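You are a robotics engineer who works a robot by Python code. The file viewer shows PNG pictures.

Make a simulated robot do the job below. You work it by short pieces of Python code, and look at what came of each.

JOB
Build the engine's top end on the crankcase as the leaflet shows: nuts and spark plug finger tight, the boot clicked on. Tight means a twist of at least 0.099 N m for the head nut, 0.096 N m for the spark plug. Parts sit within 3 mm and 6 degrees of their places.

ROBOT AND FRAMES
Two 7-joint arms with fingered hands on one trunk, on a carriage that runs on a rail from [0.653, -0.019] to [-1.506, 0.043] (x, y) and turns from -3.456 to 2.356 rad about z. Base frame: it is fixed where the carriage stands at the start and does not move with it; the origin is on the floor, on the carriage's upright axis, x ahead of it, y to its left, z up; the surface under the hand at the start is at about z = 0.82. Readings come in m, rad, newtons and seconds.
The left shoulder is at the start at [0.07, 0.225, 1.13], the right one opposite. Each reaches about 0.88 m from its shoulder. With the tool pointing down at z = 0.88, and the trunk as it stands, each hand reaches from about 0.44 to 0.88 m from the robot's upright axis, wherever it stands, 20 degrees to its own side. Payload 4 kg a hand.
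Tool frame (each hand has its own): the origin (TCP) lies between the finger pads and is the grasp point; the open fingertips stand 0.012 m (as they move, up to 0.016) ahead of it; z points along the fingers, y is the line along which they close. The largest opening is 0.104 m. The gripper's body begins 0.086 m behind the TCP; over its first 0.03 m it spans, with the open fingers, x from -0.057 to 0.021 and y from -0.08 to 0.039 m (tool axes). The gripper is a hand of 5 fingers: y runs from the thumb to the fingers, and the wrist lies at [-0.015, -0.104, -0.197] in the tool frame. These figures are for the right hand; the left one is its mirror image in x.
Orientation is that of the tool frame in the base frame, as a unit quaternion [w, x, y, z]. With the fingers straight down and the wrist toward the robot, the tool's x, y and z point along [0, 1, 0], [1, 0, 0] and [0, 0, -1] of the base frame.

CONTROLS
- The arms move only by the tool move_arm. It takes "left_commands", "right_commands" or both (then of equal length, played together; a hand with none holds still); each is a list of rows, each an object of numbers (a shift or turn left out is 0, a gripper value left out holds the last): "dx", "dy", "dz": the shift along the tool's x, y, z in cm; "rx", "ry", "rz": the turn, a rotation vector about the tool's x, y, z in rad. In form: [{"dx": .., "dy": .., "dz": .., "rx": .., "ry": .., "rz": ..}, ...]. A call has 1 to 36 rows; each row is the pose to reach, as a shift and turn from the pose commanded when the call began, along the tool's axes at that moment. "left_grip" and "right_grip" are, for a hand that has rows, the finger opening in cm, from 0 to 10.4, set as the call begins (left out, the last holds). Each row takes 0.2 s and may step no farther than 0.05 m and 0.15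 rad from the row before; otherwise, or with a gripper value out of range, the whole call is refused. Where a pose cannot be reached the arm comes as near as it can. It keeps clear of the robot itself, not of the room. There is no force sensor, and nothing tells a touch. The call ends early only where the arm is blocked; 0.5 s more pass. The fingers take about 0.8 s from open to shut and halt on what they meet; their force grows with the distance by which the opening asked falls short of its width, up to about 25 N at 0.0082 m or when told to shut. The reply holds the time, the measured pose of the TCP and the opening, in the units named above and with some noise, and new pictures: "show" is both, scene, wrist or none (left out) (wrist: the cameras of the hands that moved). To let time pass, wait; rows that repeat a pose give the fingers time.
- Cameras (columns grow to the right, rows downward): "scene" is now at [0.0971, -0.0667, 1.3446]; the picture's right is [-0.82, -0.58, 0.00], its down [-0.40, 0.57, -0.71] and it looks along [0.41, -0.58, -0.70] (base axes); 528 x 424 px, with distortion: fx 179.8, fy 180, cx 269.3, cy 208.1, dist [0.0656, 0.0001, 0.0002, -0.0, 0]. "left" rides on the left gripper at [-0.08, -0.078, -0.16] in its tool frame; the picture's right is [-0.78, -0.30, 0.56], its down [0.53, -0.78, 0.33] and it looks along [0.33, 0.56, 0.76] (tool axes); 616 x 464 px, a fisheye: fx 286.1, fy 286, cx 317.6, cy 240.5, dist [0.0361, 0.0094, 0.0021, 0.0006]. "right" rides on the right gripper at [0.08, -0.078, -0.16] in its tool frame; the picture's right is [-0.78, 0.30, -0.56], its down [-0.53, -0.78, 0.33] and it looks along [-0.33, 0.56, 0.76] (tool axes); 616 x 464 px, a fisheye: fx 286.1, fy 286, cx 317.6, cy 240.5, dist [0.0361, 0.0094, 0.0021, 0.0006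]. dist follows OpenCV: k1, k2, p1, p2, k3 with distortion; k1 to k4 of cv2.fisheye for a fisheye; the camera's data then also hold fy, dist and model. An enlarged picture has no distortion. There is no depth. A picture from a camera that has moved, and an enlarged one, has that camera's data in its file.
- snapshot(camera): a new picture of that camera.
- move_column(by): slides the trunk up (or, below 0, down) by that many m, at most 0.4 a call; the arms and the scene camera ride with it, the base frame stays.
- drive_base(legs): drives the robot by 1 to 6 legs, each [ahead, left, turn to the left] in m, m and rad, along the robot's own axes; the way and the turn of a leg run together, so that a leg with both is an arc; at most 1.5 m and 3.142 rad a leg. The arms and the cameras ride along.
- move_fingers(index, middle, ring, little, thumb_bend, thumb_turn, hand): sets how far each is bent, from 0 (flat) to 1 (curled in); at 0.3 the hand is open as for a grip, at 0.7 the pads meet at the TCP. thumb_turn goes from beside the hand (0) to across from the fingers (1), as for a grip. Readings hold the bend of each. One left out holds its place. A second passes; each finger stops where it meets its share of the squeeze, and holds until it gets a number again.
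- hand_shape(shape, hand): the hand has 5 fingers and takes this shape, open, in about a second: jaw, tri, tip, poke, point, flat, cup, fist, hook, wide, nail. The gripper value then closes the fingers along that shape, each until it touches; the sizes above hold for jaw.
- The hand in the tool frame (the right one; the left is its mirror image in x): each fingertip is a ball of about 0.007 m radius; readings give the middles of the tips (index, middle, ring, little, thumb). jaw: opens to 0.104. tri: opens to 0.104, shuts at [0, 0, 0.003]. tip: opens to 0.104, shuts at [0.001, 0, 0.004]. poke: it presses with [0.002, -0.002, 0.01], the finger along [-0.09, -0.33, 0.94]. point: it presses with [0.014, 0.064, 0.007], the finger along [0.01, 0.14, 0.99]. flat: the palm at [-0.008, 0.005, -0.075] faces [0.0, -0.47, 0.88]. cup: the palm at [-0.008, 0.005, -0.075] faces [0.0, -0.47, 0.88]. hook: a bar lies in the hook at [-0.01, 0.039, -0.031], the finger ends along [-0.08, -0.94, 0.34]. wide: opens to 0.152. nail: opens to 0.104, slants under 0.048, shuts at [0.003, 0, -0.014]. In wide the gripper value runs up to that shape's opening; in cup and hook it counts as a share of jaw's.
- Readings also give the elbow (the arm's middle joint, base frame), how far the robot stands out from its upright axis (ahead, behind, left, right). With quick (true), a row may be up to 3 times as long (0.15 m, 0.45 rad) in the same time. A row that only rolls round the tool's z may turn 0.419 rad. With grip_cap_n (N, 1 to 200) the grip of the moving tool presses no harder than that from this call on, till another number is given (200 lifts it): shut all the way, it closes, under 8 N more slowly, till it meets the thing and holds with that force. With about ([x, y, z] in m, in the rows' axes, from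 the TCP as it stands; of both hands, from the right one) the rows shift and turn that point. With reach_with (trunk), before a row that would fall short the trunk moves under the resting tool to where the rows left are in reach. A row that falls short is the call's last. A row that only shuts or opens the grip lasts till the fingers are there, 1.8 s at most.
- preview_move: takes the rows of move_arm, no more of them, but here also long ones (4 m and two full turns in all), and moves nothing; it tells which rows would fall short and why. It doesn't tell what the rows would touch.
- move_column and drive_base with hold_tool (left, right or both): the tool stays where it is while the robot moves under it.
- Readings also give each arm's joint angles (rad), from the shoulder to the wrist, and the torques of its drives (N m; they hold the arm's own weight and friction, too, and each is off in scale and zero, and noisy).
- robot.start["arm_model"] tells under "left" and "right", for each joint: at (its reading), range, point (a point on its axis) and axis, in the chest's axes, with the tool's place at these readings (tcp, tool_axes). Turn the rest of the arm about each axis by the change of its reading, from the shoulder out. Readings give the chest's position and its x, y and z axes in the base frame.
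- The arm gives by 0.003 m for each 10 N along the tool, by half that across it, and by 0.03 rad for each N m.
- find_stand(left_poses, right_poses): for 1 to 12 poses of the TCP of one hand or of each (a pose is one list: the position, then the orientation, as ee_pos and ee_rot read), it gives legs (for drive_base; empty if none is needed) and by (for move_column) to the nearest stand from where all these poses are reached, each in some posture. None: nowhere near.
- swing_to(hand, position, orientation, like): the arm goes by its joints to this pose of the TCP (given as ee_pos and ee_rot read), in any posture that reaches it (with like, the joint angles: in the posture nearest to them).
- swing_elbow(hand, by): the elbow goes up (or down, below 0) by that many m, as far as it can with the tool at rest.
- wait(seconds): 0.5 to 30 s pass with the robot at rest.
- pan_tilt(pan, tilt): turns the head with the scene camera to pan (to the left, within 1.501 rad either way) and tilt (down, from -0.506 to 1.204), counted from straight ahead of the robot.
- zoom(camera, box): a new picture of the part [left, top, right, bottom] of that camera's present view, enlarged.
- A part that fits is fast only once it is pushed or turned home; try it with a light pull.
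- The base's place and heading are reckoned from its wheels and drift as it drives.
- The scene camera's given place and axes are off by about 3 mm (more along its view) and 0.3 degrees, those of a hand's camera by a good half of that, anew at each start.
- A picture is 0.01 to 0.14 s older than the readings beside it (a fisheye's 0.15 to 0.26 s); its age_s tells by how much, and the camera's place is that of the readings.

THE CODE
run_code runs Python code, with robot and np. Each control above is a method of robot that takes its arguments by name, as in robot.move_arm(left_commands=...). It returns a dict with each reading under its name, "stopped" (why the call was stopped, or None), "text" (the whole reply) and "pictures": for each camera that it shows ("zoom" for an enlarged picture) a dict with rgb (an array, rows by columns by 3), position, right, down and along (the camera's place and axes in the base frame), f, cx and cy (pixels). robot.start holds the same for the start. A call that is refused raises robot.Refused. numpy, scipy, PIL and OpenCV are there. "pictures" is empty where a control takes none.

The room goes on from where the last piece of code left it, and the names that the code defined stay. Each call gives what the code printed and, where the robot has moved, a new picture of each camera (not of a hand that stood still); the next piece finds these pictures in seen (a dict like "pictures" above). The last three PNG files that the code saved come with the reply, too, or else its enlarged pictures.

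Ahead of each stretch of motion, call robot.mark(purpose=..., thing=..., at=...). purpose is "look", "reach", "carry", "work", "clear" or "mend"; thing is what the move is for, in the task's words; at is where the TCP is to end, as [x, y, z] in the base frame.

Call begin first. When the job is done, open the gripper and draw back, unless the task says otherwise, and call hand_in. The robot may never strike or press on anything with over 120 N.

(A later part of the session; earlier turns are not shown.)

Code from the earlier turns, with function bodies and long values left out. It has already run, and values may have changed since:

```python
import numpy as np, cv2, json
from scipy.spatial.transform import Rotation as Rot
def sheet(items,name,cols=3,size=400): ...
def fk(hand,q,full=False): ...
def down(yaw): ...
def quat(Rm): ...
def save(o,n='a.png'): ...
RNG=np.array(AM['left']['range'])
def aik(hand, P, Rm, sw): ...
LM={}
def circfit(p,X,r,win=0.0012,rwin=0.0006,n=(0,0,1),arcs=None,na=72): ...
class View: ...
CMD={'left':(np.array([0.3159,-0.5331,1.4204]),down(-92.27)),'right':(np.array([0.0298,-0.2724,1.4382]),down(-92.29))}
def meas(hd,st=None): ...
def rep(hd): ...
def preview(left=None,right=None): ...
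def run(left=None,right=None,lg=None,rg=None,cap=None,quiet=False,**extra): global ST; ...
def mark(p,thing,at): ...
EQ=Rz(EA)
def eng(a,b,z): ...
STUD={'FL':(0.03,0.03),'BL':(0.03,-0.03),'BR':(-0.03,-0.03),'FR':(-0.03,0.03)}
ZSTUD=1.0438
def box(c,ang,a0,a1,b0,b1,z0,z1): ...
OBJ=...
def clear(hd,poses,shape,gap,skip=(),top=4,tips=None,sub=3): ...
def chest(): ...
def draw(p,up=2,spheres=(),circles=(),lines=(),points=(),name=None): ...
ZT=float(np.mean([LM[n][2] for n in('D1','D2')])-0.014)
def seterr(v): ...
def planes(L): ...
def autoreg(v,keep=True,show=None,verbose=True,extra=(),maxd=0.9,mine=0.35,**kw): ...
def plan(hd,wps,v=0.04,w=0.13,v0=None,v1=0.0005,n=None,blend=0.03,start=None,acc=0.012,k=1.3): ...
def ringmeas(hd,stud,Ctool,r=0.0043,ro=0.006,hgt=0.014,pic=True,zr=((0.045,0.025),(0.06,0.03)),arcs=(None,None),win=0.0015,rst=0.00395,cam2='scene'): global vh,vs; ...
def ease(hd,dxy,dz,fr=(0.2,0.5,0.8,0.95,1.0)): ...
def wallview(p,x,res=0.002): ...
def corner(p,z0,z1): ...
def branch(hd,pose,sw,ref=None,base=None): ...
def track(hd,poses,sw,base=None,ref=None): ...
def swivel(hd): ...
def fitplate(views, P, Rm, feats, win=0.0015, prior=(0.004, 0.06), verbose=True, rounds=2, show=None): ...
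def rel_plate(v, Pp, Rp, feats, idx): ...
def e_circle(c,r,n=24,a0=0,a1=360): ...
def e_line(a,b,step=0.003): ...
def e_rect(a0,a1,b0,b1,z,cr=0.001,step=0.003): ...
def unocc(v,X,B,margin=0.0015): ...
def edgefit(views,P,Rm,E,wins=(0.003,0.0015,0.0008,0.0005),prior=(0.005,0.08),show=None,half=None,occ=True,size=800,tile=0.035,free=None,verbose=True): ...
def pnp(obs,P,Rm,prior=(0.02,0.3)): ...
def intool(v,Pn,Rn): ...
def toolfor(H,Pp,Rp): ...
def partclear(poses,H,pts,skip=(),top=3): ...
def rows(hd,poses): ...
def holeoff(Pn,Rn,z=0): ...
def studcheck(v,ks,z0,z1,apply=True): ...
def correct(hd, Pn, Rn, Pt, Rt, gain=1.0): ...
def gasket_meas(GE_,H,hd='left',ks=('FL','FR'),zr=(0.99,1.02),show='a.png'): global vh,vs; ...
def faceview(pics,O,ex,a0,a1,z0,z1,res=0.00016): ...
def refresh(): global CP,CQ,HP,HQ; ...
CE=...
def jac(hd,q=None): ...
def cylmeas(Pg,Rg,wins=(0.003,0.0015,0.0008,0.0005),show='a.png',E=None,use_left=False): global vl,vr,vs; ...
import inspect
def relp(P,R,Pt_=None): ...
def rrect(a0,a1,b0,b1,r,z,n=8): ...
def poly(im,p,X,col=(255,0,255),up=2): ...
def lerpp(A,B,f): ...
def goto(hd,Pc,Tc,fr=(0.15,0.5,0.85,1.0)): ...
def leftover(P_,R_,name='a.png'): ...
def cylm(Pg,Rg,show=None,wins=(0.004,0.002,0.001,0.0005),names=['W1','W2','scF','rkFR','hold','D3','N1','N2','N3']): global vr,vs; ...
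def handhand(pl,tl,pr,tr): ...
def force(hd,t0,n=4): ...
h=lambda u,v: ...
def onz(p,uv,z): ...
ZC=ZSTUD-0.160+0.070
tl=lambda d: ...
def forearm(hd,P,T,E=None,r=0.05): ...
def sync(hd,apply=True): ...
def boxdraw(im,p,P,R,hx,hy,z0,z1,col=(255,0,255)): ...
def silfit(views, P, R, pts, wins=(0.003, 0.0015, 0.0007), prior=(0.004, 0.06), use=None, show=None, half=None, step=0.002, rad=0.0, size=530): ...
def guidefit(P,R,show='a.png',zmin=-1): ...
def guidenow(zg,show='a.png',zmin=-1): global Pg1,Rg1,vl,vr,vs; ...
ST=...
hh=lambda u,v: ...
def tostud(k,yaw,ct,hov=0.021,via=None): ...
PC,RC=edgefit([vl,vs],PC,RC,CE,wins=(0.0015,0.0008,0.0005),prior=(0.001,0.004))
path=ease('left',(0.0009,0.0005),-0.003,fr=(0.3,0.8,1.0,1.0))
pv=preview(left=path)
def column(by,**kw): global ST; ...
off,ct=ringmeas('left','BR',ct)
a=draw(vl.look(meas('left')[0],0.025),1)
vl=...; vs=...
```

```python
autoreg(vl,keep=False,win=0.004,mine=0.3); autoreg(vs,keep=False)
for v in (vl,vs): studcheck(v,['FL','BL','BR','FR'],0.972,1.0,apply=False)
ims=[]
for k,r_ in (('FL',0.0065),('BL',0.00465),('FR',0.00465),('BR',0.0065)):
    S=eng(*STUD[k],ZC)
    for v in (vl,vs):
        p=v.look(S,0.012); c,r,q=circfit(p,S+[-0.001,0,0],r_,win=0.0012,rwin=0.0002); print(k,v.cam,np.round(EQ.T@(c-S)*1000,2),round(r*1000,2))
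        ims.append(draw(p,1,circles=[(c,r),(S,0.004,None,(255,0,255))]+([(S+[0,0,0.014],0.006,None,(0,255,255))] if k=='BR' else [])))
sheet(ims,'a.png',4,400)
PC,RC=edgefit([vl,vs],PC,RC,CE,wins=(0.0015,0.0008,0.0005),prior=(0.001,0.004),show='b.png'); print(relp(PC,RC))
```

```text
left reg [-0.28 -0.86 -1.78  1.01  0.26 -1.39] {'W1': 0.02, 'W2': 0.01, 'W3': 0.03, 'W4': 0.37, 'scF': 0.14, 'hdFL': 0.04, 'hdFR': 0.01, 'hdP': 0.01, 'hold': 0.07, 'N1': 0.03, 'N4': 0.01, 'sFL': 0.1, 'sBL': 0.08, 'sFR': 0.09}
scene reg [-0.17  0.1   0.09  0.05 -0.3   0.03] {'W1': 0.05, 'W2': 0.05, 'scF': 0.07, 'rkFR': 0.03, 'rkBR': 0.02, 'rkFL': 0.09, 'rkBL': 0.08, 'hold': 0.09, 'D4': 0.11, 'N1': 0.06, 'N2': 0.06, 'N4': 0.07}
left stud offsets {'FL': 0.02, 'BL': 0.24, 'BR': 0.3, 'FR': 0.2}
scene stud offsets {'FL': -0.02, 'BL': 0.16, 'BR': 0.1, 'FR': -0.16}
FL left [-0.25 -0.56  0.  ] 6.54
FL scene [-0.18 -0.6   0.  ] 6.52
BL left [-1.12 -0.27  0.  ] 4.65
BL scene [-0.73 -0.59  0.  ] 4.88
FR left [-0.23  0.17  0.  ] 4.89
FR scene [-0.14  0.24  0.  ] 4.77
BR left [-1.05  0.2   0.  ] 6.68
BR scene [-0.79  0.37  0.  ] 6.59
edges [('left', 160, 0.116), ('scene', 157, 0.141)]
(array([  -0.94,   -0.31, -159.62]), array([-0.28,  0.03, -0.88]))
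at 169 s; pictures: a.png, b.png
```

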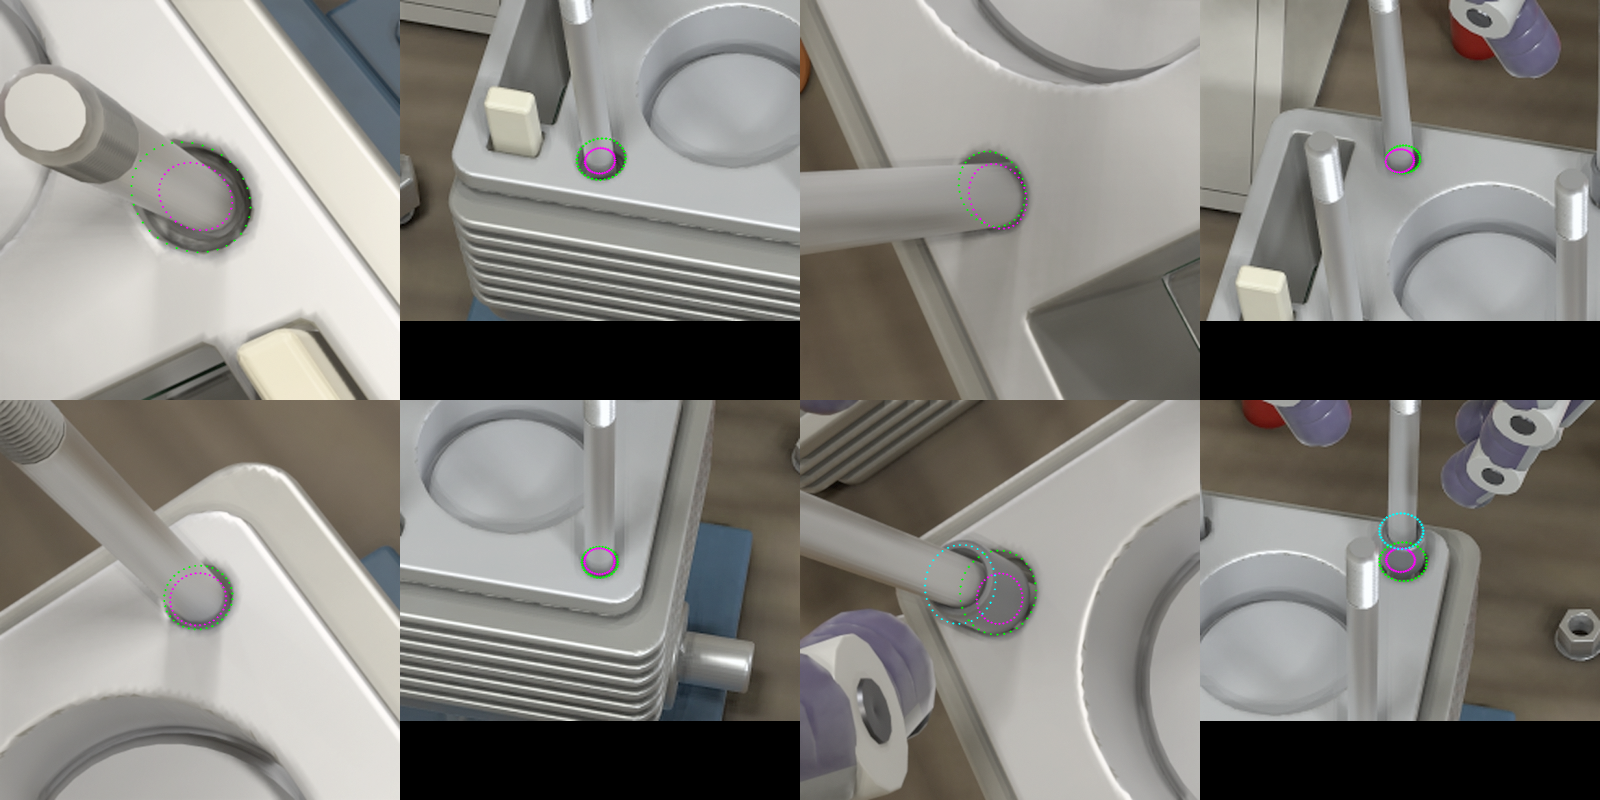

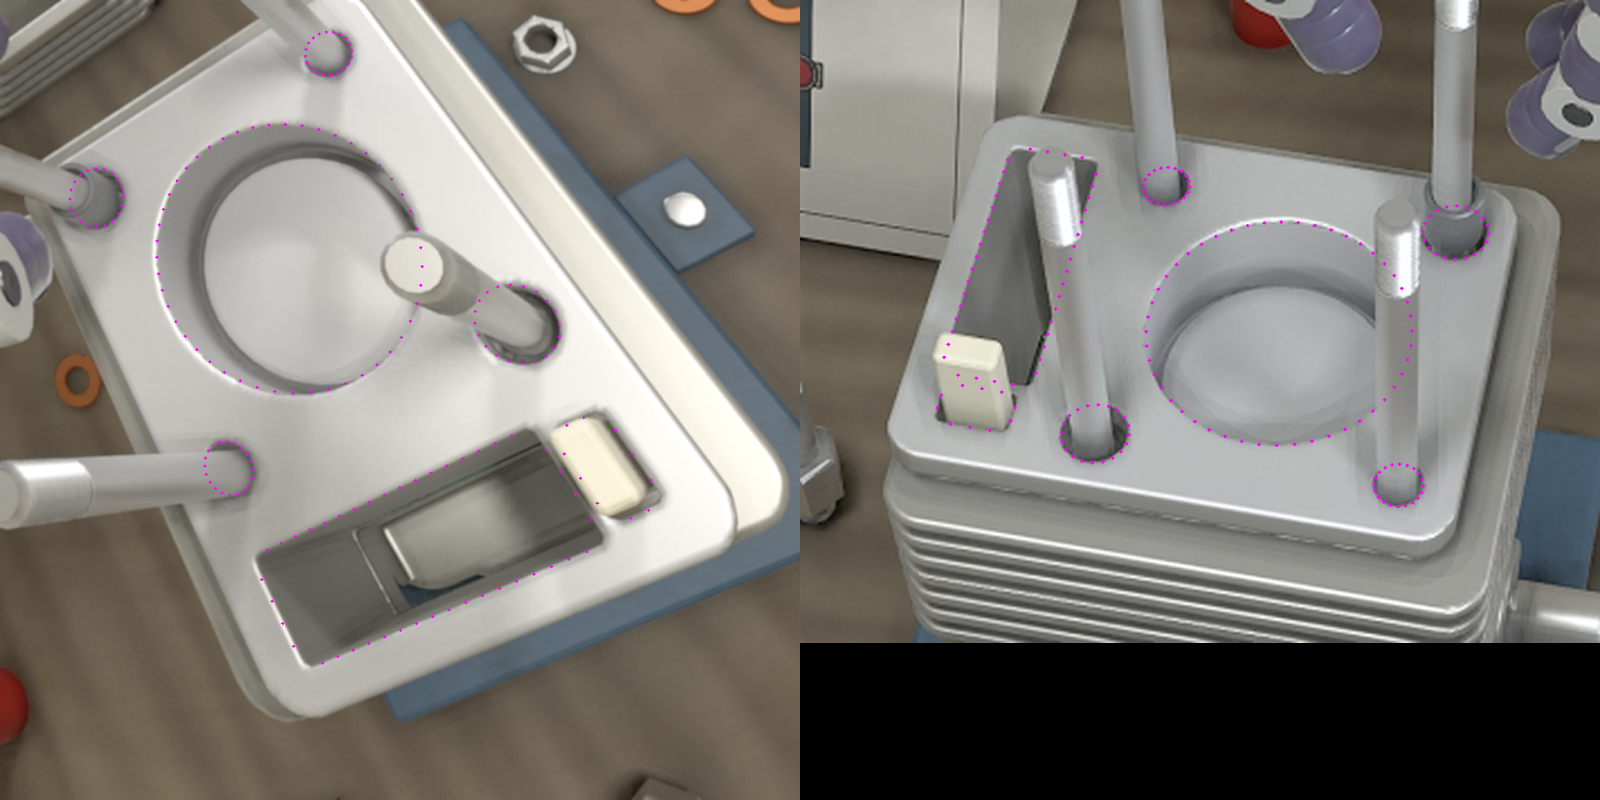

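```python
print(OBJ['bat1'],OBJ['bat2'],OBJ['bat3'],OBJ['rocker'])
vr=View('right'); autoreg(vr,keep=False,win=0.004,verbose=False)
D4=LM['D4']
ims=[]
for v in (vs,vr):
    p=v.look(D4,0.05); im=draw(p,2,circles=[(D4,0.006)])
    for k in ('bat2','rocker'):
        o=OBJ[k]; boxdraw(im,p,o[1],o[2],o[3][0],o[3][1],-o[3][2],o[3][2])
    ims.append(im)
sheet(ims,'a.png',2,800)
p=vs.look(np.array([0.96,-0.49,0.825]),0.11); save(draw(p,2),'b.png')
```

```text
('box', array([ 0.888, -0.39 ,  0.823]), array([[ 0.9996,  0.0279,  0.    ],
       [-0.0279,  0.9996, -0.    ],
       [-0.    ,  0.    ,  1.    ]]), array([0.004, 0.046, 0.004])) ('box', array([ 0.885, -0.506,  0.823]), array([[ 0.9996,  0.0279,  0.    ],
       [-0.0279,  0.9996, -0.    ],
       [-0.    ,  0.    ,  1.    ]]), array([0.004, 0.046, 0.004])) ('box', array([ 0.96 , -0.45 ,  0.823]), array([[ 0.9996,  0.0279,  0.    ],
       [-0.0279,  0.9996, -0.    ],
       [-0.    ,  0.    ,  1.    ]]), array([0.004, 0.104, 0.004])) ('box', array([ 0.8062, -0.4917,  0.8335]), array([[ 1.    ,  0.0082,  0.    ],
       [-0.0082,  1.    , -0.    ],
       [-0.    ,  0.    ,  1.    ]]), array([0.04  , 0.04  , 0.0145]))
at 169 s; pictures: a.png, b.png
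```

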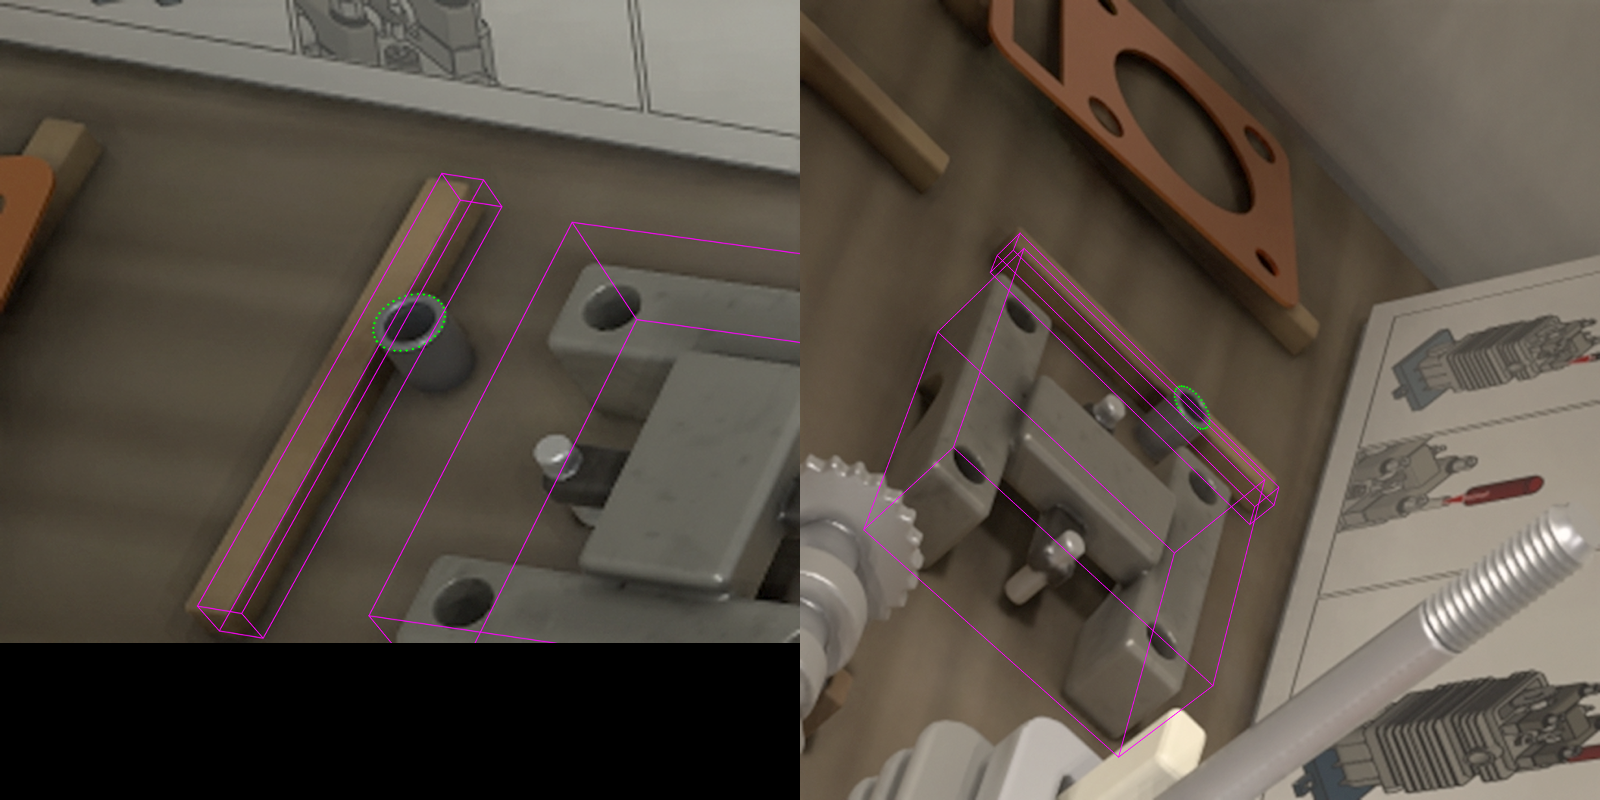

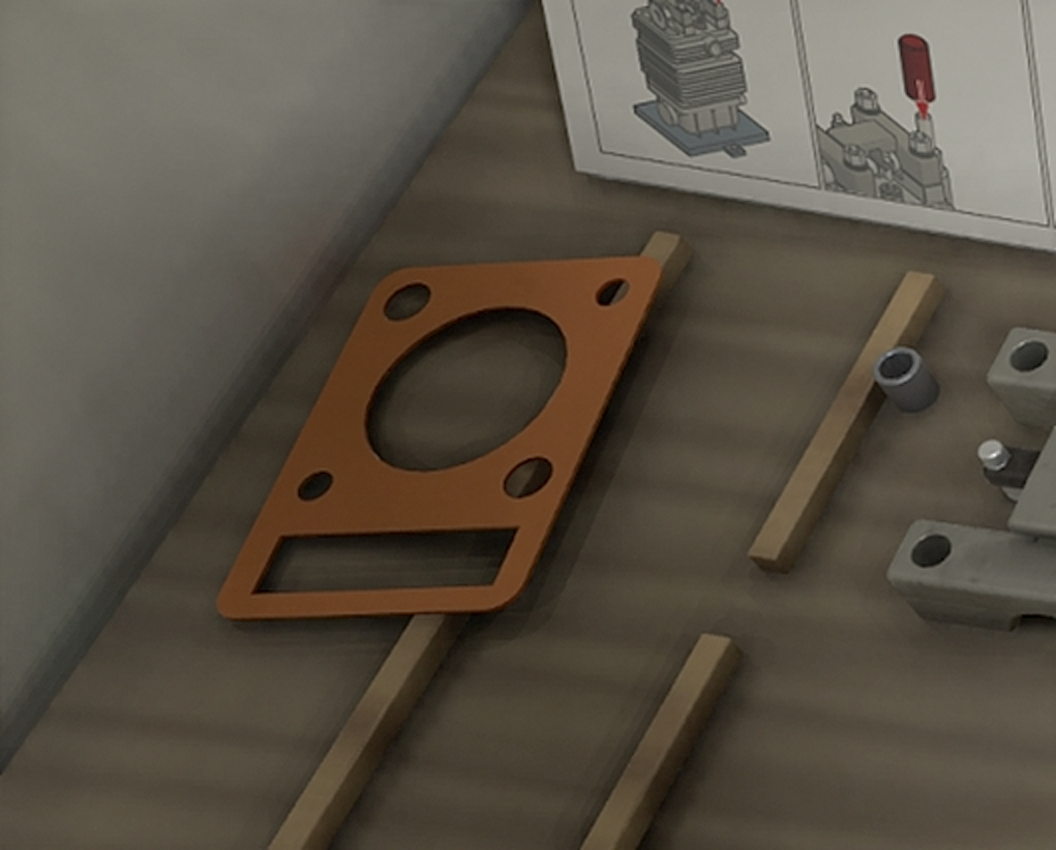

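```python
OBJ['bat2']=box(np.array([0.887,-0.506]),-1.6,-.004,.004,-.046,.046,ZT,ZT+0.008)
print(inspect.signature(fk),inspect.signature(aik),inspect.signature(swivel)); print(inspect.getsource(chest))
qn=np.array(ST['left_joint angles']); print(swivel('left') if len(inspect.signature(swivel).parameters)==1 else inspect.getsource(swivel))
def sols(hd,pose,sw,dz=0):
    C,Rc=chest(); C=C+[0,0,dz]; return [(np.round(s[0],2),round(float(s[1]),2),np.round(Rc@s[2]+C,2)) for s in aik(hd,Rc.T@(pose[0]-C),Rc.T@pose[1],sw)]
TD=down(-91.6); H4_=(np.r_[D4[:2],ZT+0.06],TD)
for sw in (30,45,60): print(sw,sols('left',H4_,sw,0.044))
for pos in ([0.6,-0.46,1.12],[0.7,-0.45,1.10],[0.78,-0.45,1.05]):
  for sw in (75,90,105): print(pos,sw,sols('left',(np.array(pos),down(-130)),sw,0.044))
```

```text
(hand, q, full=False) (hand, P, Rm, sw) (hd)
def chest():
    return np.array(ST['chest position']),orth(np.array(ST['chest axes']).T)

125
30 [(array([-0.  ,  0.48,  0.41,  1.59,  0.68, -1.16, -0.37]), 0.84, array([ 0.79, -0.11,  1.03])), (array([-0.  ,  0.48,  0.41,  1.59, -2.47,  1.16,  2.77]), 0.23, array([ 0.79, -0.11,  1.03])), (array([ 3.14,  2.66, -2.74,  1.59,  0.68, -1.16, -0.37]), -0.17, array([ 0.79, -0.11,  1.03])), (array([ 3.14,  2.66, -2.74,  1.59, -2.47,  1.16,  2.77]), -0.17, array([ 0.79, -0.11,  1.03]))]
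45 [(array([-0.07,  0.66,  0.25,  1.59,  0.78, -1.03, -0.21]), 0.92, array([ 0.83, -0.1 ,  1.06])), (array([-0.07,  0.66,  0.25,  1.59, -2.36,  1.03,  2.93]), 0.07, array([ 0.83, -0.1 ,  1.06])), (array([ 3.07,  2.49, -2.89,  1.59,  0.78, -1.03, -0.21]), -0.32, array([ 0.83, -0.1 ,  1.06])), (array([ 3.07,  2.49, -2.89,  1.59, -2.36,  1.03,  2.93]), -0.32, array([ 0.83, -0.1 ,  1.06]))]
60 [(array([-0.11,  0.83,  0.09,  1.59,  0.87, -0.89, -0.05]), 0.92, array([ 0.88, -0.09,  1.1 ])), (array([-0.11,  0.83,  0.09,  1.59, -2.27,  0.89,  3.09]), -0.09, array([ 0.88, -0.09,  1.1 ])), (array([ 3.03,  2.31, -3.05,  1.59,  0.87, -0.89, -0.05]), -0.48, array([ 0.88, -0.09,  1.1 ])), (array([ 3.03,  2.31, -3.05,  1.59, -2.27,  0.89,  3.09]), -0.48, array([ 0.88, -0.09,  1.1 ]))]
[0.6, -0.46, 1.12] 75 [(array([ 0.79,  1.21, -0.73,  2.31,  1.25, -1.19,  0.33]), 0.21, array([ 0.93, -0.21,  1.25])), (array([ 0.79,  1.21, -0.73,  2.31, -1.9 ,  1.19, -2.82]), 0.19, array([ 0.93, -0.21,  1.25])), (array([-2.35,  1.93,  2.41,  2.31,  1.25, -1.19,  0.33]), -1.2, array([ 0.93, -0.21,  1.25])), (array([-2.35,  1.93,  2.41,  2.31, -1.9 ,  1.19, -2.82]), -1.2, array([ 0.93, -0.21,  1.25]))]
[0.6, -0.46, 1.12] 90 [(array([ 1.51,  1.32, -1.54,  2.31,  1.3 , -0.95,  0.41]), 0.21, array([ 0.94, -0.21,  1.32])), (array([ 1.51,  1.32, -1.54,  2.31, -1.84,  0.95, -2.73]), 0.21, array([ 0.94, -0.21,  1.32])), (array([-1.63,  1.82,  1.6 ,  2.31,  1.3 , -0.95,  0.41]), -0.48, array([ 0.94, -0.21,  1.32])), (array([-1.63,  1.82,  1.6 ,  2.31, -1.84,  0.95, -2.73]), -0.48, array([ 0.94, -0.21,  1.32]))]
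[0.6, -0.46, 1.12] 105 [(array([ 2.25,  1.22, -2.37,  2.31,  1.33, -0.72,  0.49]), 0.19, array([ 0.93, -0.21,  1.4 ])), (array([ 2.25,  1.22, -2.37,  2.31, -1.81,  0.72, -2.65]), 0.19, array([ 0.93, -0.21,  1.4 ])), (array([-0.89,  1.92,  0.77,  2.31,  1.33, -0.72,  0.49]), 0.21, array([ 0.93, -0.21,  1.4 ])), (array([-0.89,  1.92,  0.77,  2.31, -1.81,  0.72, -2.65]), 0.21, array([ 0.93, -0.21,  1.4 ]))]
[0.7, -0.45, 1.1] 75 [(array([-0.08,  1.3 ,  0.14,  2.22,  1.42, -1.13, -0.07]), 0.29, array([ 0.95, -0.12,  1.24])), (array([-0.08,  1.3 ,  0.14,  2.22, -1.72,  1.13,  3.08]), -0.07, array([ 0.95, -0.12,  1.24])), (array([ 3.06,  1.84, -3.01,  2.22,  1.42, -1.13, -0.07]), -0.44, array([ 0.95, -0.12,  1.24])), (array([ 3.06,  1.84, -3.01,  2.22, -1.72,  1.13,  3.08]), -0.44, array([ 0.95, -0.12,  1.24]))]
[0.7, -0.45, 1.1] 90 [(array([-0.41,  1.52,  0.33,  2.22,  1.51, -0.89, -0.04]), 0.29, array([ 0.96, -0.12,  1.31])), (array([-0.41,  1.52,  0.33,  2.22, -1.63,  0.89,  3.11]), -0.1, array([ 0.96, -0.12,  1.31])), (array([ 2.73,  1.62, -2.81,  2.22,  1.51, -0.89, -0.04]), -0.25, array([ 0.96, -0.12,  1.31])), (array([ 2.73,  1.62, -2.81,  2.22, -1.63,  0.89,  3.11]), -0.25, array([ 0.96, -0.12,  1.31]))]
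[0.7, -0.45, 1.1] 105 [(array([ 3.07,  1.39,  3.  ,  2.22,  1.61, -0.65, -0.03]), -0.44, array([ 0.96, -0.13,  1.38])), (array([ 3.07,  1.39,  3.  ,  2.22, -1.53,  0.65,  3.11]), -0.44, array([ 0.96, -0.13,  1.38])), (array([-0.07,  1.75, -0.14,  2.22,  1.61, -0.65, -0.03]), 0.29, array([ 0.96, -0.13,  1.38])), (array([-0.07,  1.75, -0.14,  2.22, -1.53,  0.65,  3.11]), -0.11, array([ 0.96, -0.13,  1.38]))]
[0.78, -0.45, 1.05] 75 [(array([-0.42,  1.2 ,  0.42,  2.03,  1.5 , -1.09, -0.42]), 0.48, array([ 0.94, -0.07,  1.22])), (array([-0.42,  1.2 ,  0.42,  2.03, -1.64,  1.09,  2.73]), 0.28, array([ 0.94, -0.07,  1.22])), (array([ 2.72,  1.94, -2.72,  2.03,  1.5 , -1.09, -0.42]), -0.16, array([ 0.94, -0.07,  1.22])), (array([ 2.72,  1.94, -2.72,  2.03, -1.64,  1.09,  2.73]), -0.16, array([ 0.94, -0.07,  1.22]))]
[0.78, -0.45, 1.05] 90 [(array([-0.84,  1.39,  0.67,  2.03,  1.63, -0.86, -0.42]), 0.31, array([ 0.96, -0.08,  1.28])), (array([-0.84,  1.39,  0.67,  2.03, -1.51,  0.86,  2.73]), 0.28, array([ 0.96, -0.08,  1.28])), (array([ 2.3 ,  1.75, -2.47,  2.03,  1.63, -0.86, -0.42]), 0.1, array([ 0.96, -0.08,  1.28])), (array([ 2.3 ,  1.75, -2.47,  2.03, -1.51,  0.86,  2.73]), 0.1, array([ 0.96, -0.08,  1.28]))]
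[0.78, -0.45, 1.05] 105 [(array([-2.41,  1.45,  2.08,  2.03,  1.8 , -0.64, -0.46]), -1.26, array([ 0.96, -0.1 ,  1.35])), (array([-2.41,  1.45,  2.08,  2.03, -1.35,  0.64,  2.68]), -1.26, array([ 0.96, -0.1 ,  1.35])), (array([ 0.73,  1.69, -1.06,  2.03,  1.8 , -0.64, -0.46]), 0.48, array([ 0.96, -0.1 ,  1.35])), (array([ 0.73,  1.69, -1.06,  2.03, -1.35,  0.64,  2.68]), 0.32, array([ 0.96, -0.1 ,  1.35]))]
at 169 s; pictures: none, as the robot has not moved
```

```python
def swingsim(hd,q0,q1,dz=0,n=21):
    out=[]; 
    for t in np.linspace(0,1,n):
        P,T,pts,axs=fk(hd,q0+(q1-q0)*t,True); out.append((P+[0,0,dz],T,pts[3]+[0,0,dz]))
    return out
print(fk('left',qn)[0],meas('left')[0])
dz=0.044
C,Rc=chest(); C=C+[0,0,dz]
Ps=CMD['left'][0]+[0.0,0,dz+0.03]
ss=aik('left',Rc.T@(Ps-C),Rc.T@CMD['left'][1],124); q0=min((s[0] for s in ss),key=lambda q:np.abs(q-qn).sum()); print(q0)
for zt in (0.06,0.10):
  for sw in (45,60):
    q1=sols('left',(np.r_[D4[:2],ZT+zt],TD),sw,dz)[0][0]; sim=swingsim('left',q0,q1,dz)
    print(zt,sw,clear('left',[(a,b) for a,b,c in sim],'tri',0.026),'elbow max x',max(c[0] for a,b,c in sim))
print(np.array([np.r_[a,b[:,2],c] for a,b,c in sim])[::2].round(3))
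```

```text
[ 0.4765  0.0742 -0.2678] [ 0.4555 -0.4913  1.0177]
[-1.1045  2.5442  0.8198  1.8392 -0.6171  0.5874  2.0605]
0.06 45 [(396.5, 'wall', 'f1'), (799.5, 'table', 'wrist'), (848.8, 'backwall', 'f1'), (927.7, 'holder', 'wrist')] elbow max x 0.3346042482543574
0.06 60 [(403.9, 'wall', 'f1'), (799.5, 'table', 'wrist'), (848.8, 'backwall', 'f1'), (927.7, 'holder', 'wrist')] elbow max x 0.3346042482543574
0.1 45 [(396.6, 'wall', 'f1'), (799.5, 'table', 'wrist'), (848.8, 'backwall', 'f1'), (927.7, 'holder', 'wrist')] elbow max x 0.3346042482543574
0.1 60 [(401.7, 'wall', 'f1'), (799.5, 'table', 'wrist'), (848.8, 'backwall', 'f1'), (927.7, 'holder', 'wrist')] elbow max x 0.3346042482543574
[[ 0.477  0.074 -0.193 -0.     0.    -1.     0.335  0.404  0.162]
 [ 0.547  0.122 -0.147  0.219 -0.134 -0.966  0.293  0.45   0.168]
 [ 0.606  0.194 -0.097  0.455 -0.161 -0.876  0.248  0.49   0.163]
 [ 0.643  0.288 -0.056  0.642 -0.076 -0.763  0.201  0.522  0.146]
 [ 0.655  0.393 -0.034  0.735  0.086 -0.672  0.157  0.546  0.118]
 [ 0.64   0.494 -0.04   0.719  0.264 -0.642  0.118  0.56   0.08 ]
 [ 0.607  0.575 -0.079  0.613  0.392 -0.686  0.086  0.565  0.034]
 [ 0.567  0.621 -0.145  0.455  0.425 -0.782  0.063  0.56  -0.017]
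 [ 0.529  0.622 -0.226  0.285  0.352 -0.892  0.052  0.545 -0.07 ]
 [ 0.501  0.579 -0.305  0.127  0.195 -0.973  0.052  0.521 -0.123]
 [ 0.485  0.497 -0.366 -0.006 -0.002 -1.     0.062  0.489 -0.171]]
at 169 s; pictures: none, as the robot has not moved
```

```python
mark('clear','dowel',CMD['left'][0]+[0,0,0.085])
column(0.085)
P,T=CMD['left']; TD=down(-91.6); D=np.r_[D4[:2],ZT+0.015]
path=plan('left',[(np.array([0.72,-0.45,1.08]),down(-140),0.08),(np.array([0.865,-0.495,0.94]),TD,0.04),(D+[0,0.002,0.04],TD)],v=0.045,v0=0.006)
print(len(path),clear('left',path,'tri',0.026),clear('left',path[-1:],'tip',0.104)); print(preview(left=path))
```

```text
t 171.1 None [0.4013, -0.0127, 1.3675]
left at [ 0.4546 -0.4923  1.1015] err mm [-1.2 -0.2 -0.2] rot mrad [-2.6  5.8  1. ] gap 0.0261 q [-1.161, 2.56, 0.796, 1.826, -0.609, 0.532, 2.009] elbow [0.7844, -0.3708, 1.4718] chest z 1.3675
right at [ 0.2692 -0.3647  1.1177] err mm [-1.4  0.2  0.3] rot mrad [ 1.  -1.1 -0.3] gap 0.1351 q [1.192, 1.063, -1.337, 2.295, 1.632, -1.023, -0.452] elbow [-0.1214, -0.2347, 1.3067] chest z 1.3675
19 [(25.0, 'rocker', 'f0'), (32.2, 'D4', 'f1'), (36.0, 'bat2', 'f1'), (40.0, 'studBL', 'f1')] [(16.1, 'leaflet', 'f0'), (31.3, 'rocker', 'thumb'), (37.8, 'bat2', 'thumb'), (41.8, 'bat1', 'thumb')]
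left hand would fall short: row 15, 16, 17, 18, 19 (row 15: joint 1 at its end (1 is at the shoulder); short by 0.015 m and 0.017 rad; another posture of the arm reaches the last pose; with reach_with the robot looks for a place from which the rows are in reach)
left fingertips at the last pose, as now bent (base frame): [[0.865, -0.535, 0.87], [0.883, -0.536, 0.87], [0.9, -0.509, 0.929], [0.911, -0.508, 0.936], [0.876, -0.494, 0.871]]
at 171 s; pictures: scene, right, left
```

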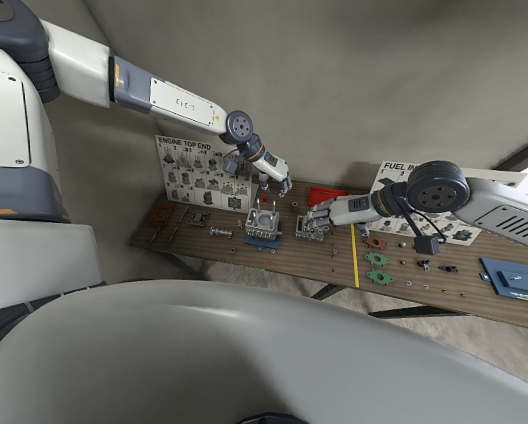

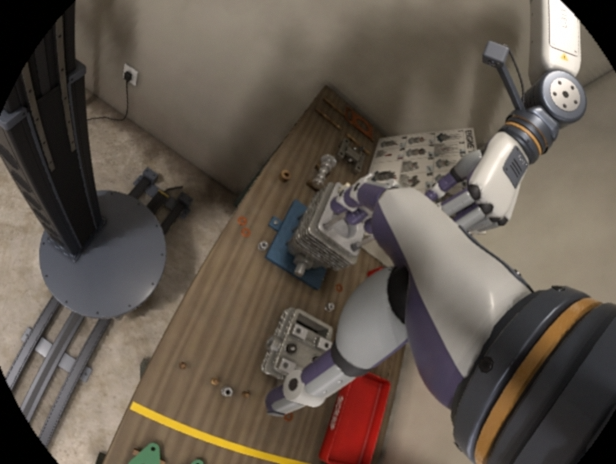

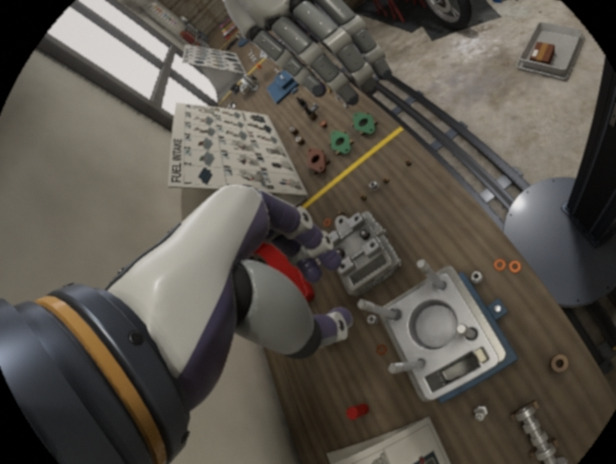

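```python
def swingsim(hd,q0,q1,n=21):
    C,Rc=chest(); out=[]
    for t in np.linspace(0,1,n):
        P,T,pts,axs=fk(hd,q0+(q1-q0)*t,True); out.append((C+Rc@P,Rc@T,C+Rc@pts[3]))
    A,B=out[0][0],out[-1][0]; u=(B-A)/np.linalg.norm(B-A); dev=max(np.linalg.norm((a-A)-u*((a-A)@u)) for a,b,c in out)
    return out,round(float(dev),3)
qn=np.array(ST['left_joint angles'])
for zt in (0.06,0.10):
  for sw in (30,45,60,75):
   for yaw in (-91.6,):
    q1=sols('left',(np.r_[D4[:2],ZT+zt],down(yaw)),sw)[0][0]; sim,dev=swingsim('left',qn,q1)
    print(zt,sw,q1,dev,clear('left',[(a,b) for a,b,c in sim],'tri',0.026,top=3),'elbow max x',round(max(c[0] for a,b,c in sim),3))
print(np.array([np.r_[a,b[:,2],c] for a,b,c in sim])[::2].round(3))
```

```text
0.06 30 [-0.01  0.46  0.38  1.5   0.68 -1.06 -0.42] 0.459 [(-82.6, 'wall', 'f1'), (29.6, 'rocker', 'f0'), (38.5, 'D4', 'f1')] elbow max x 0.963
0.06 45 [-0.07  0.62  0.22  1.5   0.78 -0.94 -0.26] 0.414 [(-44.8, 'wall', 'f3'), (28.8, 'rocker', 'f0'), (37.7, 'D4', 'f1')] elbow max x 0.963
0.06 60 [-0.09  0.79  0.04  1.5   0.86 -0.81 -0.1 ] 0.371 [(-14.6, 'wall', 'f3'), (30.5, 'rocker', 'f0'), (40.5, 'D4', 'thumb')] elbow max x 0.962
0.06 75 [-0.07  0.96 -0.17  1.5   0.92 -0.66  0.08] 0.332 [(13.1, 'wall', 'f3'), (31.6, 'rocker', 'f0'), (40.9, 'D4', 'thumb')] elbow max x 0.962
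0.1 30 [-0.01  0.48  0.4   1.6   0.67 -1.16 -0.36] 0.434 [(-64.0, 'wall', 'f1'), (48.2, 'studBR', 'f1'), (56.5, 'studBL', 'thumb')] elbow max x 0.963
0.1 45 [-0.08  0.66  0.25  1.6   0.78 -1.03 -0.2 ] 0.387 [(-26.2, 'wall', 'f3'), (48.2, 'studBR', 'f1'), (56.5, 'studBL', 'thumb')] elbow max x 0.963
0.1 60 [-0.12  0.83  0.09  1.6   0.86 -0.89 -0.04] 0.347 [(5.4, 'wall', 'f3'), (48.2, 'studBR', 'f1'), (56.5, 'studBL', 'thumb')] elbow max x 0.963
0.1 75 [-0.12  1.02 -0.09  1.6   0.93 -0.74  0.12] 0.307 [(33.6, 'wall', 'f3'), (48.2, 'studBR', 'f1'), (56.5, 'studBL', 'thumb')] elbow max x 0.962
[[ 0.456 -0.492  1.101 -0.006 -0.    -1.     0.788 -0.371  1.471]
 [ 0.511 -0.561  1.138 -0.102 -0.181 -0.978  0.833 -0.334  1.482]
 [ 0.585 -0.618  1.177 -0.119 -0.376 -0.919  0.873 -0.293  1.483]
 [ 0.674 -0.656  1.209 -0.055 -0.538 -0.841  0.906 -0.249  1.473]
 [ 0.772 -0.671  1.225  0.066 -0.629 -0.775  0.933 -0.206  1.452]
 [ 0.864 -0.662  1.218  0.203 -0.634 -0.746  0.951 -0.167  1.421]
 [ 0.939 -0.636  1.185  0.307 -0.562 -0.768  0.961 -0.135  1.381]
 [ 0.982 -0.601  1.128  0.341 -0.437 -0.832  0.962 -0.111  1.335]
 [ 0.987 -0.566  1.056  0.292 -0.29  -0.911  0.954 -0.097  1.285]
 [ 0.95  -0.538  0.983  0.169 -0.143 -0.975  0.937 -0.094  1.235]
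 [ 0.876 -0.519  0.922  0.003 -0.007 -1.     0.912 -0.101  1.187]]
at 171 s; pictures: none, as the robot has not moved
```

```python
def short(t): return t.split('\n')[0][:170]
SF=eng(*STUD['FL'],ZSTUD)
def tail(yaw=-185): return [(D,TD),(D+[0,0,0.08],TD),(np.array([0.66,-0.45,1.09]),down(-160)),(SF+[0,0,0.02],down(yaw)),(SF-[0,0,0.037],down(yaw))]
for mid,ym in (([0.72,-0.45,1.08],-140),([0.72,-0.40,1.08],-140),([0.72,-0.36,1.08],-150),([0.72,-0.40,1.08],-185),([0.72,-0.40,1.08],-100),([0.75,-0.45,1.15],-140),([0.8,-0.40,1.12],-140),([0.8,-0.47,1.12],-120),([0.70,-0.40,1.0],-140)):
    path=plan('left',[(np.array([0.58,-0.46,1.105]),lerpp(CMD['left'],(0,down(ym)),0.4)[1] if False else down(-185+(ym+185)*0.45),0.04),(np.array(mid),down(ym),0.08),(np.array([0.865,-0.495,0.94]),TD,0.04),(D+[0,0.002,0.04],TD)],v=0.045,v0=0.006)
    print(mid,ym,len(path),short(preview(left=path+tail())))
```

```text
[0.72, -0.45, 1.08] -140 19 left hand would fall short: row 15, 16, 17, 18, 19, 20, 21, 24 (row 15: joint 1 at its end (1 is at the shoulder); short by 0.014 m and 0.017 rad; another posture of the 
[0.72, -0.4, 1.08] -140 19 left hand would fall short: row 15, 16, 17, 18, 19, 20, 21, 24 (row 15: joint 1 at its end (1 is at the shoulder); short by 0.012 m and 0.017 rad; another posture of the 
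[0.72, -0.36, 1.08] -150 20 left hand would fall short: row 16, 17, 18, 19, 20, 21, 22, 25 (row 16: joint 1 at its end (1 is at the shoulder); short by 0.009 m and 0.017 rad; another posture of the 
[0.72, -0.4, 1.08] -185 24 left hand would fall short: row 20, 21, 22, 23, 24, 25, 26, 29 (row 20: joint 1 at its end (1 is at the shoulder); short by 0.016 m and 0.035 rad; another posture of the 
[0.72, -0.4, 1.08] -100 22 left hand would fall short: row 18, 19, 20, 21, 22, 23, 24, 27 (row 18: joint 1 at its end (1 is at the shoulder); short by 0.012 m and 0.0 rad; another posture of the ar
[0.75, -0.45, 1.15] -140 19 left hand would fall short: row 15, 16, 17, 18, 19, 20, 21, 24 (row 15: joint 1 at its end (1 is at the shoulder); short by 0.009 m and 0.017 rad; another posture of the 
[0.8, -0.4, 1.12] -140 20 left hand would fall short: row 16, 17, 18, 19, 20, 21, 22, 25 (row 16: joint 1 at its end (1 is at the shoulder); short by 0.009 m and 0.017 rad; another posture of the 
[0.8, -0.47, 1.12] -120 19 left hand would fall short: row 15, 16, 17, 18, 19, 20, 21, 24 (row 15: joint 1 at its end (1 is at the shoulder); short by 0.009 m and 0.017 rad; another posture of the 
[0.7, -0.4, 1.0] -140 19 left hand would fall short: row 15, 16, 17, 18, 19, 20, 21, 24 (row 15: joint 1 at its end (1 is at the shoulder); short by 0.014 m and 0.035 rad; another posture of the
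at 171 s; pictures: scene
```

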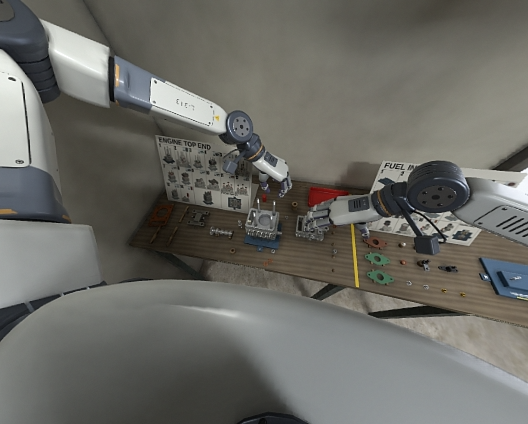

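```python
def ikstep(hd,q,pose,iters=6):
    C,Rc=chest(); Pt_,Tt_=Rc.T@(pose[0]-C),Rc.T@pose[1]; q=q.copy()
    for i in range(iters):
        P,T,pts,axs=fk(hd,q,True); J=np.r_[np.cross(axs,P-pts).T,0.3*np.array(axs).T]
        e=np.r_[Pt_-P,0.3*Rot.from_matrix(Tt_@T.T).as_rotvec()]; free=np.ones(7,bool)
        for k in range(3):
            Jf=J*free; dq=Jf.T@np.linalg.solve(Jf@Jf.T+1e-4*np.eye(6),e); bad=((q+dq<RNG[:,0]-0.012)|(q+dq>RNG[:,1]))&free
            if not bad.any(): break
            free&=~bad
        q=q+dq
    return q,np.linalg.norm(e)
def iksim(hd,path,q=None,sub=4):
    q=np.array(ST[hd+'_joint angles']) if q is None else q; prev=None; Q=[]; worst=0
    C,Rc=chest(); P,T=fk(hd,q); prev=(C+Rc@P,Rc@T)
    for p in path:
        for s in range(1,sub+1): q,e=ikstep(hd,q,lerpp(prev,p[:2],s/sub),3); worst=max(worst,e)
        prev=p[:2]; Q.append(q)
    return np.array(Q),round(worst,4)
for I,ym in (([0.72,-0.42,1.10],-150),([0.78,-0.42,1.06],-140),([0.80,-0.40,1.0],-130),([0.82,-0.44,1.0],-120),([0.80,-0.36,1.0],-120)):
    path=plan('left',[(np.array([0.6,-0.46,1.105]),down(-185+(ym+185)*0.45),0.06),(np.array(I),down(ym))],v=0.045,v0=0.006)
    Q,w=iksim('left',path); print(I,ym,np.round(Q[-1],2),w)
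    for sw in (60,80):
        q1=sols('left',(np.r_[D4[:2]+[0,0.003],ZT+0.075],TD),sw)[0][0]; sim,dev=swingsim('left',Q[-1],q1)
        print('    ',sw,dev,clear('left',[(a,b) for a,b,c in sim],'tri',0.026,top=3))
```

```text
[0.72, -0.42, 1.1] -150 [-0.18  1.91 -0.29  2.13 -0.88  0.5   2.17] 0.0
     60 0.208 [(41.7, 'rocker', 'f0'), (50.3, 'D4', 'f1'), (54.8, 'bat2', 'f1')]
     80 0.166 [(40.6, 'rocker', 'f0'), (49.4, 'D4', 'f1'), (54.1, 'bat2', 'f1')]
[0.78, -0.42, 1.06] -140 [-0.08  1.88 -0.54  2.02 -0.76  0.4   2.02] 0.0
     60 0.179 [(41.7, 'rocker', 'f0'), (50.3, 'D4', 'f1'), (54.8, 'bat2', 'f1')]
     80 0.139 [(40.6, 'rocker', 'f0'), (49.4, 'D4', 'f1'), (54.1, 'bat2', 'f1')]
[0.8, -0.4, 1.0] -130 [-0.13  1.82 -0.67  2.01 -0.75  0.18  2.02] 0.0
     60 0.14 [(41.7, 'rocker', 'f0'), (50.3, 'D4', 'f1'), (54.8, 'bat2', 'f1')]
     80 0.102 [(40.6, 'rocker', 'f0'), (49.4, 'D4', 'f1'), (54.1, 'bat2', 'f1')]
[0.82, -0.44, 1.0] -120 [-0.43  1.86 -0.38  1.93 -0.75  0.1   2.22] 0.0
     60 0.134 [(41.7, 'rocker', 'f0'), (50.3, 'D4', 'f1'), (54.8, 'bat2', 'f1')]
     80 0.101 [(40.6, 'rocker', 'f0'), (49.4, 'D4', 'f1'), (54.1, 'bat2', 'f1')]
[0.8, -0.36, 1.0] -120 [-0.    1.9  -0.94  2.15 -0.87 -0.05  2.23] 0.0
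     60 0.127 [(41.7, 'rocker', 'f0'), (50.3, 'D4', 'f1'), (54.8, 'bat2', 'f1')]
     80 0.084 [(40.6, 'rocker', 'f0'), (49.4, 'D4', 'f1'), (54.1, 'bat2', 'f1')]
at 171 s; pictures: none, as the robot has not moved
```

```python
path=plan('left',[(np.array([0.62,-0.455,1.105]),down(-160),0.08),(np.array([0.80,-0.40,1.0]),down(-130))],v=0.046,v0=0.006,v1=0.01)
print(len(path),short(preview(left=path)),clear('left',path,'tri',0.026,top=2))
mark('reach','dowel',D)
run(left=path)
HV=np.r_[D4[:2]+[0,0.003],ZT+0.07]
q1=sols('left',(HV,TD),62)[0][0]; sim,dev=swingsim('left',np.array(ST['left_joint angles']),q1)
cl=clear('left',[(a,b) for a,b,c in sim],'tri',0.026,top=6); print(q1,dev,cl)
print(np.array([np.r_[a,b[:,2],c] for a,b,c in sim])[::2].round(3))
if dev<0.17 and cl[0][0]>25:
    try:
        ST=robot.swing_to(hand='left',position=HV.tolist(),orientation=[float(x) for x in quat(TD)],like=[float(x) for x in q1]); CMD['left']=(HV,TD); print(ST['t'],ST['stopped']); rep('left')
    except robot.Refused as e: print('refused',e)
```

```text
11 every row is in reach [(46.9, 'studBR', 'f1'), (48.2, 'studBL', 'f1')]
t 173.8
left at [ 0.7982 -0.398   0.9974] err mm [-1.8  2.  -2.6] rot mrad [-2.4  5.1  0.2] gap 0.0261 q [-0.115, 1.801, -0.689, 2.002, -0.759, 0.183, 2.014] elbow [0.9547, -0.1253, 1.4326] chest z 1.3681
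  > left joints allow a turn about the tool's z of: [5.76, -2.443]
[-0.11  0.82  0.04  1.53  0.87 -0.81 -0.07] 0.135 [(38.4, 'rocker', 'f0'), (49.3, 'D4', 'f1'), (53.5, 'bat2', 'f1'), (55.7, 'leaflet', 'f1'), (61.5, 'table', 'f1'), (79.9, 'bat1', 'thumb')]
[[ 0.798 -0.4    0.998 -0.006 -0.005 -1.     0.955 -0.127  1.431]
 [ 0.793 -0.455  1.006 -0.029 -0.183 -0.983  0.96  -0.124  1.399]
 [ 0.8   -0.502  1.017 -0.011 -0.327 -0.945  0.962 -0.121  1.367]
 [ 0.817 -0.539  1.024  0.042 -0.424 -0.905  0.96  -0.118  1.335]
 [ 0.84  -0.564  1.026  0.113 -0.466 -0.878  0.956 -0.115  1.304]
 [ 0.866 -0.578  1.018  0.182 -0.452 -0.873  0.949 -0.112  1.273]
 [ 0.888 -0.579  1.002  0.227 -0.393 -0.891  0.939 -0.109  1.243]
 [ 0.902 -0.571  0.978  0.234 -0.302 -0.924  0.926 -0.105  1.214]
 [ 0.905 -0.556  0.949  0.195 -0.197 -0.961  0.91  -0.102  1.186]
 [ 0.895 -0.537  0.919  0.114 -0.094 -0.989  0.892 -0.098  1.16 ]
 [ 0.873 -0.517  0.891 -0.002 -0.008 -1.     0.872 -0.095  1.136]]
176.8 None
left at [ 0.8749 -0.5139  0.8899] err mm [-0.6  0.1  0.8] rot mrad [-0.  -2.   3.9] gap 0.0261 q [-0.113, 0.826, 0.035, 1.531, 0.864, -0.81, -0.056] elbow [0.8731, -0.0917, 1.1358] chest z 1.3679
at 177 s; pictures: scene, left
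```

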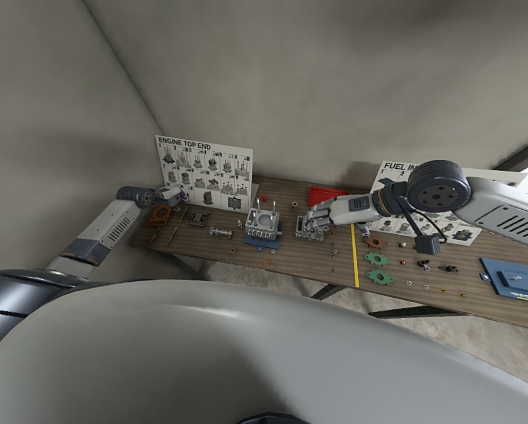

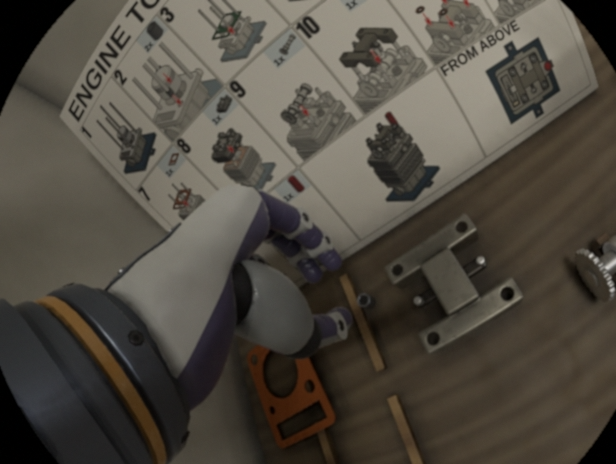

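```python
ST=robot.hand_shape(shape='tip',hand='left'); sync('left')
vl=View('left'); autoreg(vl,keep=True,win=0.004,mine=0.3,show='c.png'); seterr(vl)
vs=View('scene'); autoreg(vs,keep=False)
p=vl.look(D4,0.03); im=draw(p,2,circles=[(D4,0.006)]); o=OBJ['bat2']; boxdraw(im,p,o[1],o[2],o[3][0],o[3][1],-o[3][2],o[3][2])
RK=np.mean([LM[k] for k in ('rkFL','rkFR','rkBL','rkBR')],0)
rockpics=[vl.look(RK,0.06),vs.look(RK,0.06)]
sheet([im,draw(rockpics[0],2)],'a.png',2,800)
ims=[]
for bx in ([270,70,370,170],[330,10,430,110],[475,30,575,130]):
    ims.append(np.ascontiguousarray(robot.zoom(camera='left',box=bx)['pictures']['zoom']['rgb']))
sheet(ims,'b.png',3,616)
```

```text
left sync 16 [ 0.26  0.4   0.49 -1.86 -1.14 -0.27] rms 0.87
left reg [ 1.11 -0.07 -0.27 -0.14 -0.39 -0.35] {'rkFR': 0.12, 'rkBR': 0.05, 'rkFL': 0.14, 'rkBL': 0.06, 'D4': 0.06}
left true [ 0.8749 -0.5128  0.8895] err mm [-0.78  0.73 -0.04] rot [ 3.3 -2.9  2.8]
scene reg [-0.04  0.05  0.1   0.   -0.18 -0.  ] {'W1': 0.05, 'W2': 0.03, 'scF': 0.05, 'hdFR': 0.0, 'hdP': 0.02, 'rkFR': 0.1, 'hold': 0.06, 'N1': 0.07, 'N2': 0.04, 'N4': 0.06}
at 178 s; pictures: scene, left, c.png, a.png, b.png
```

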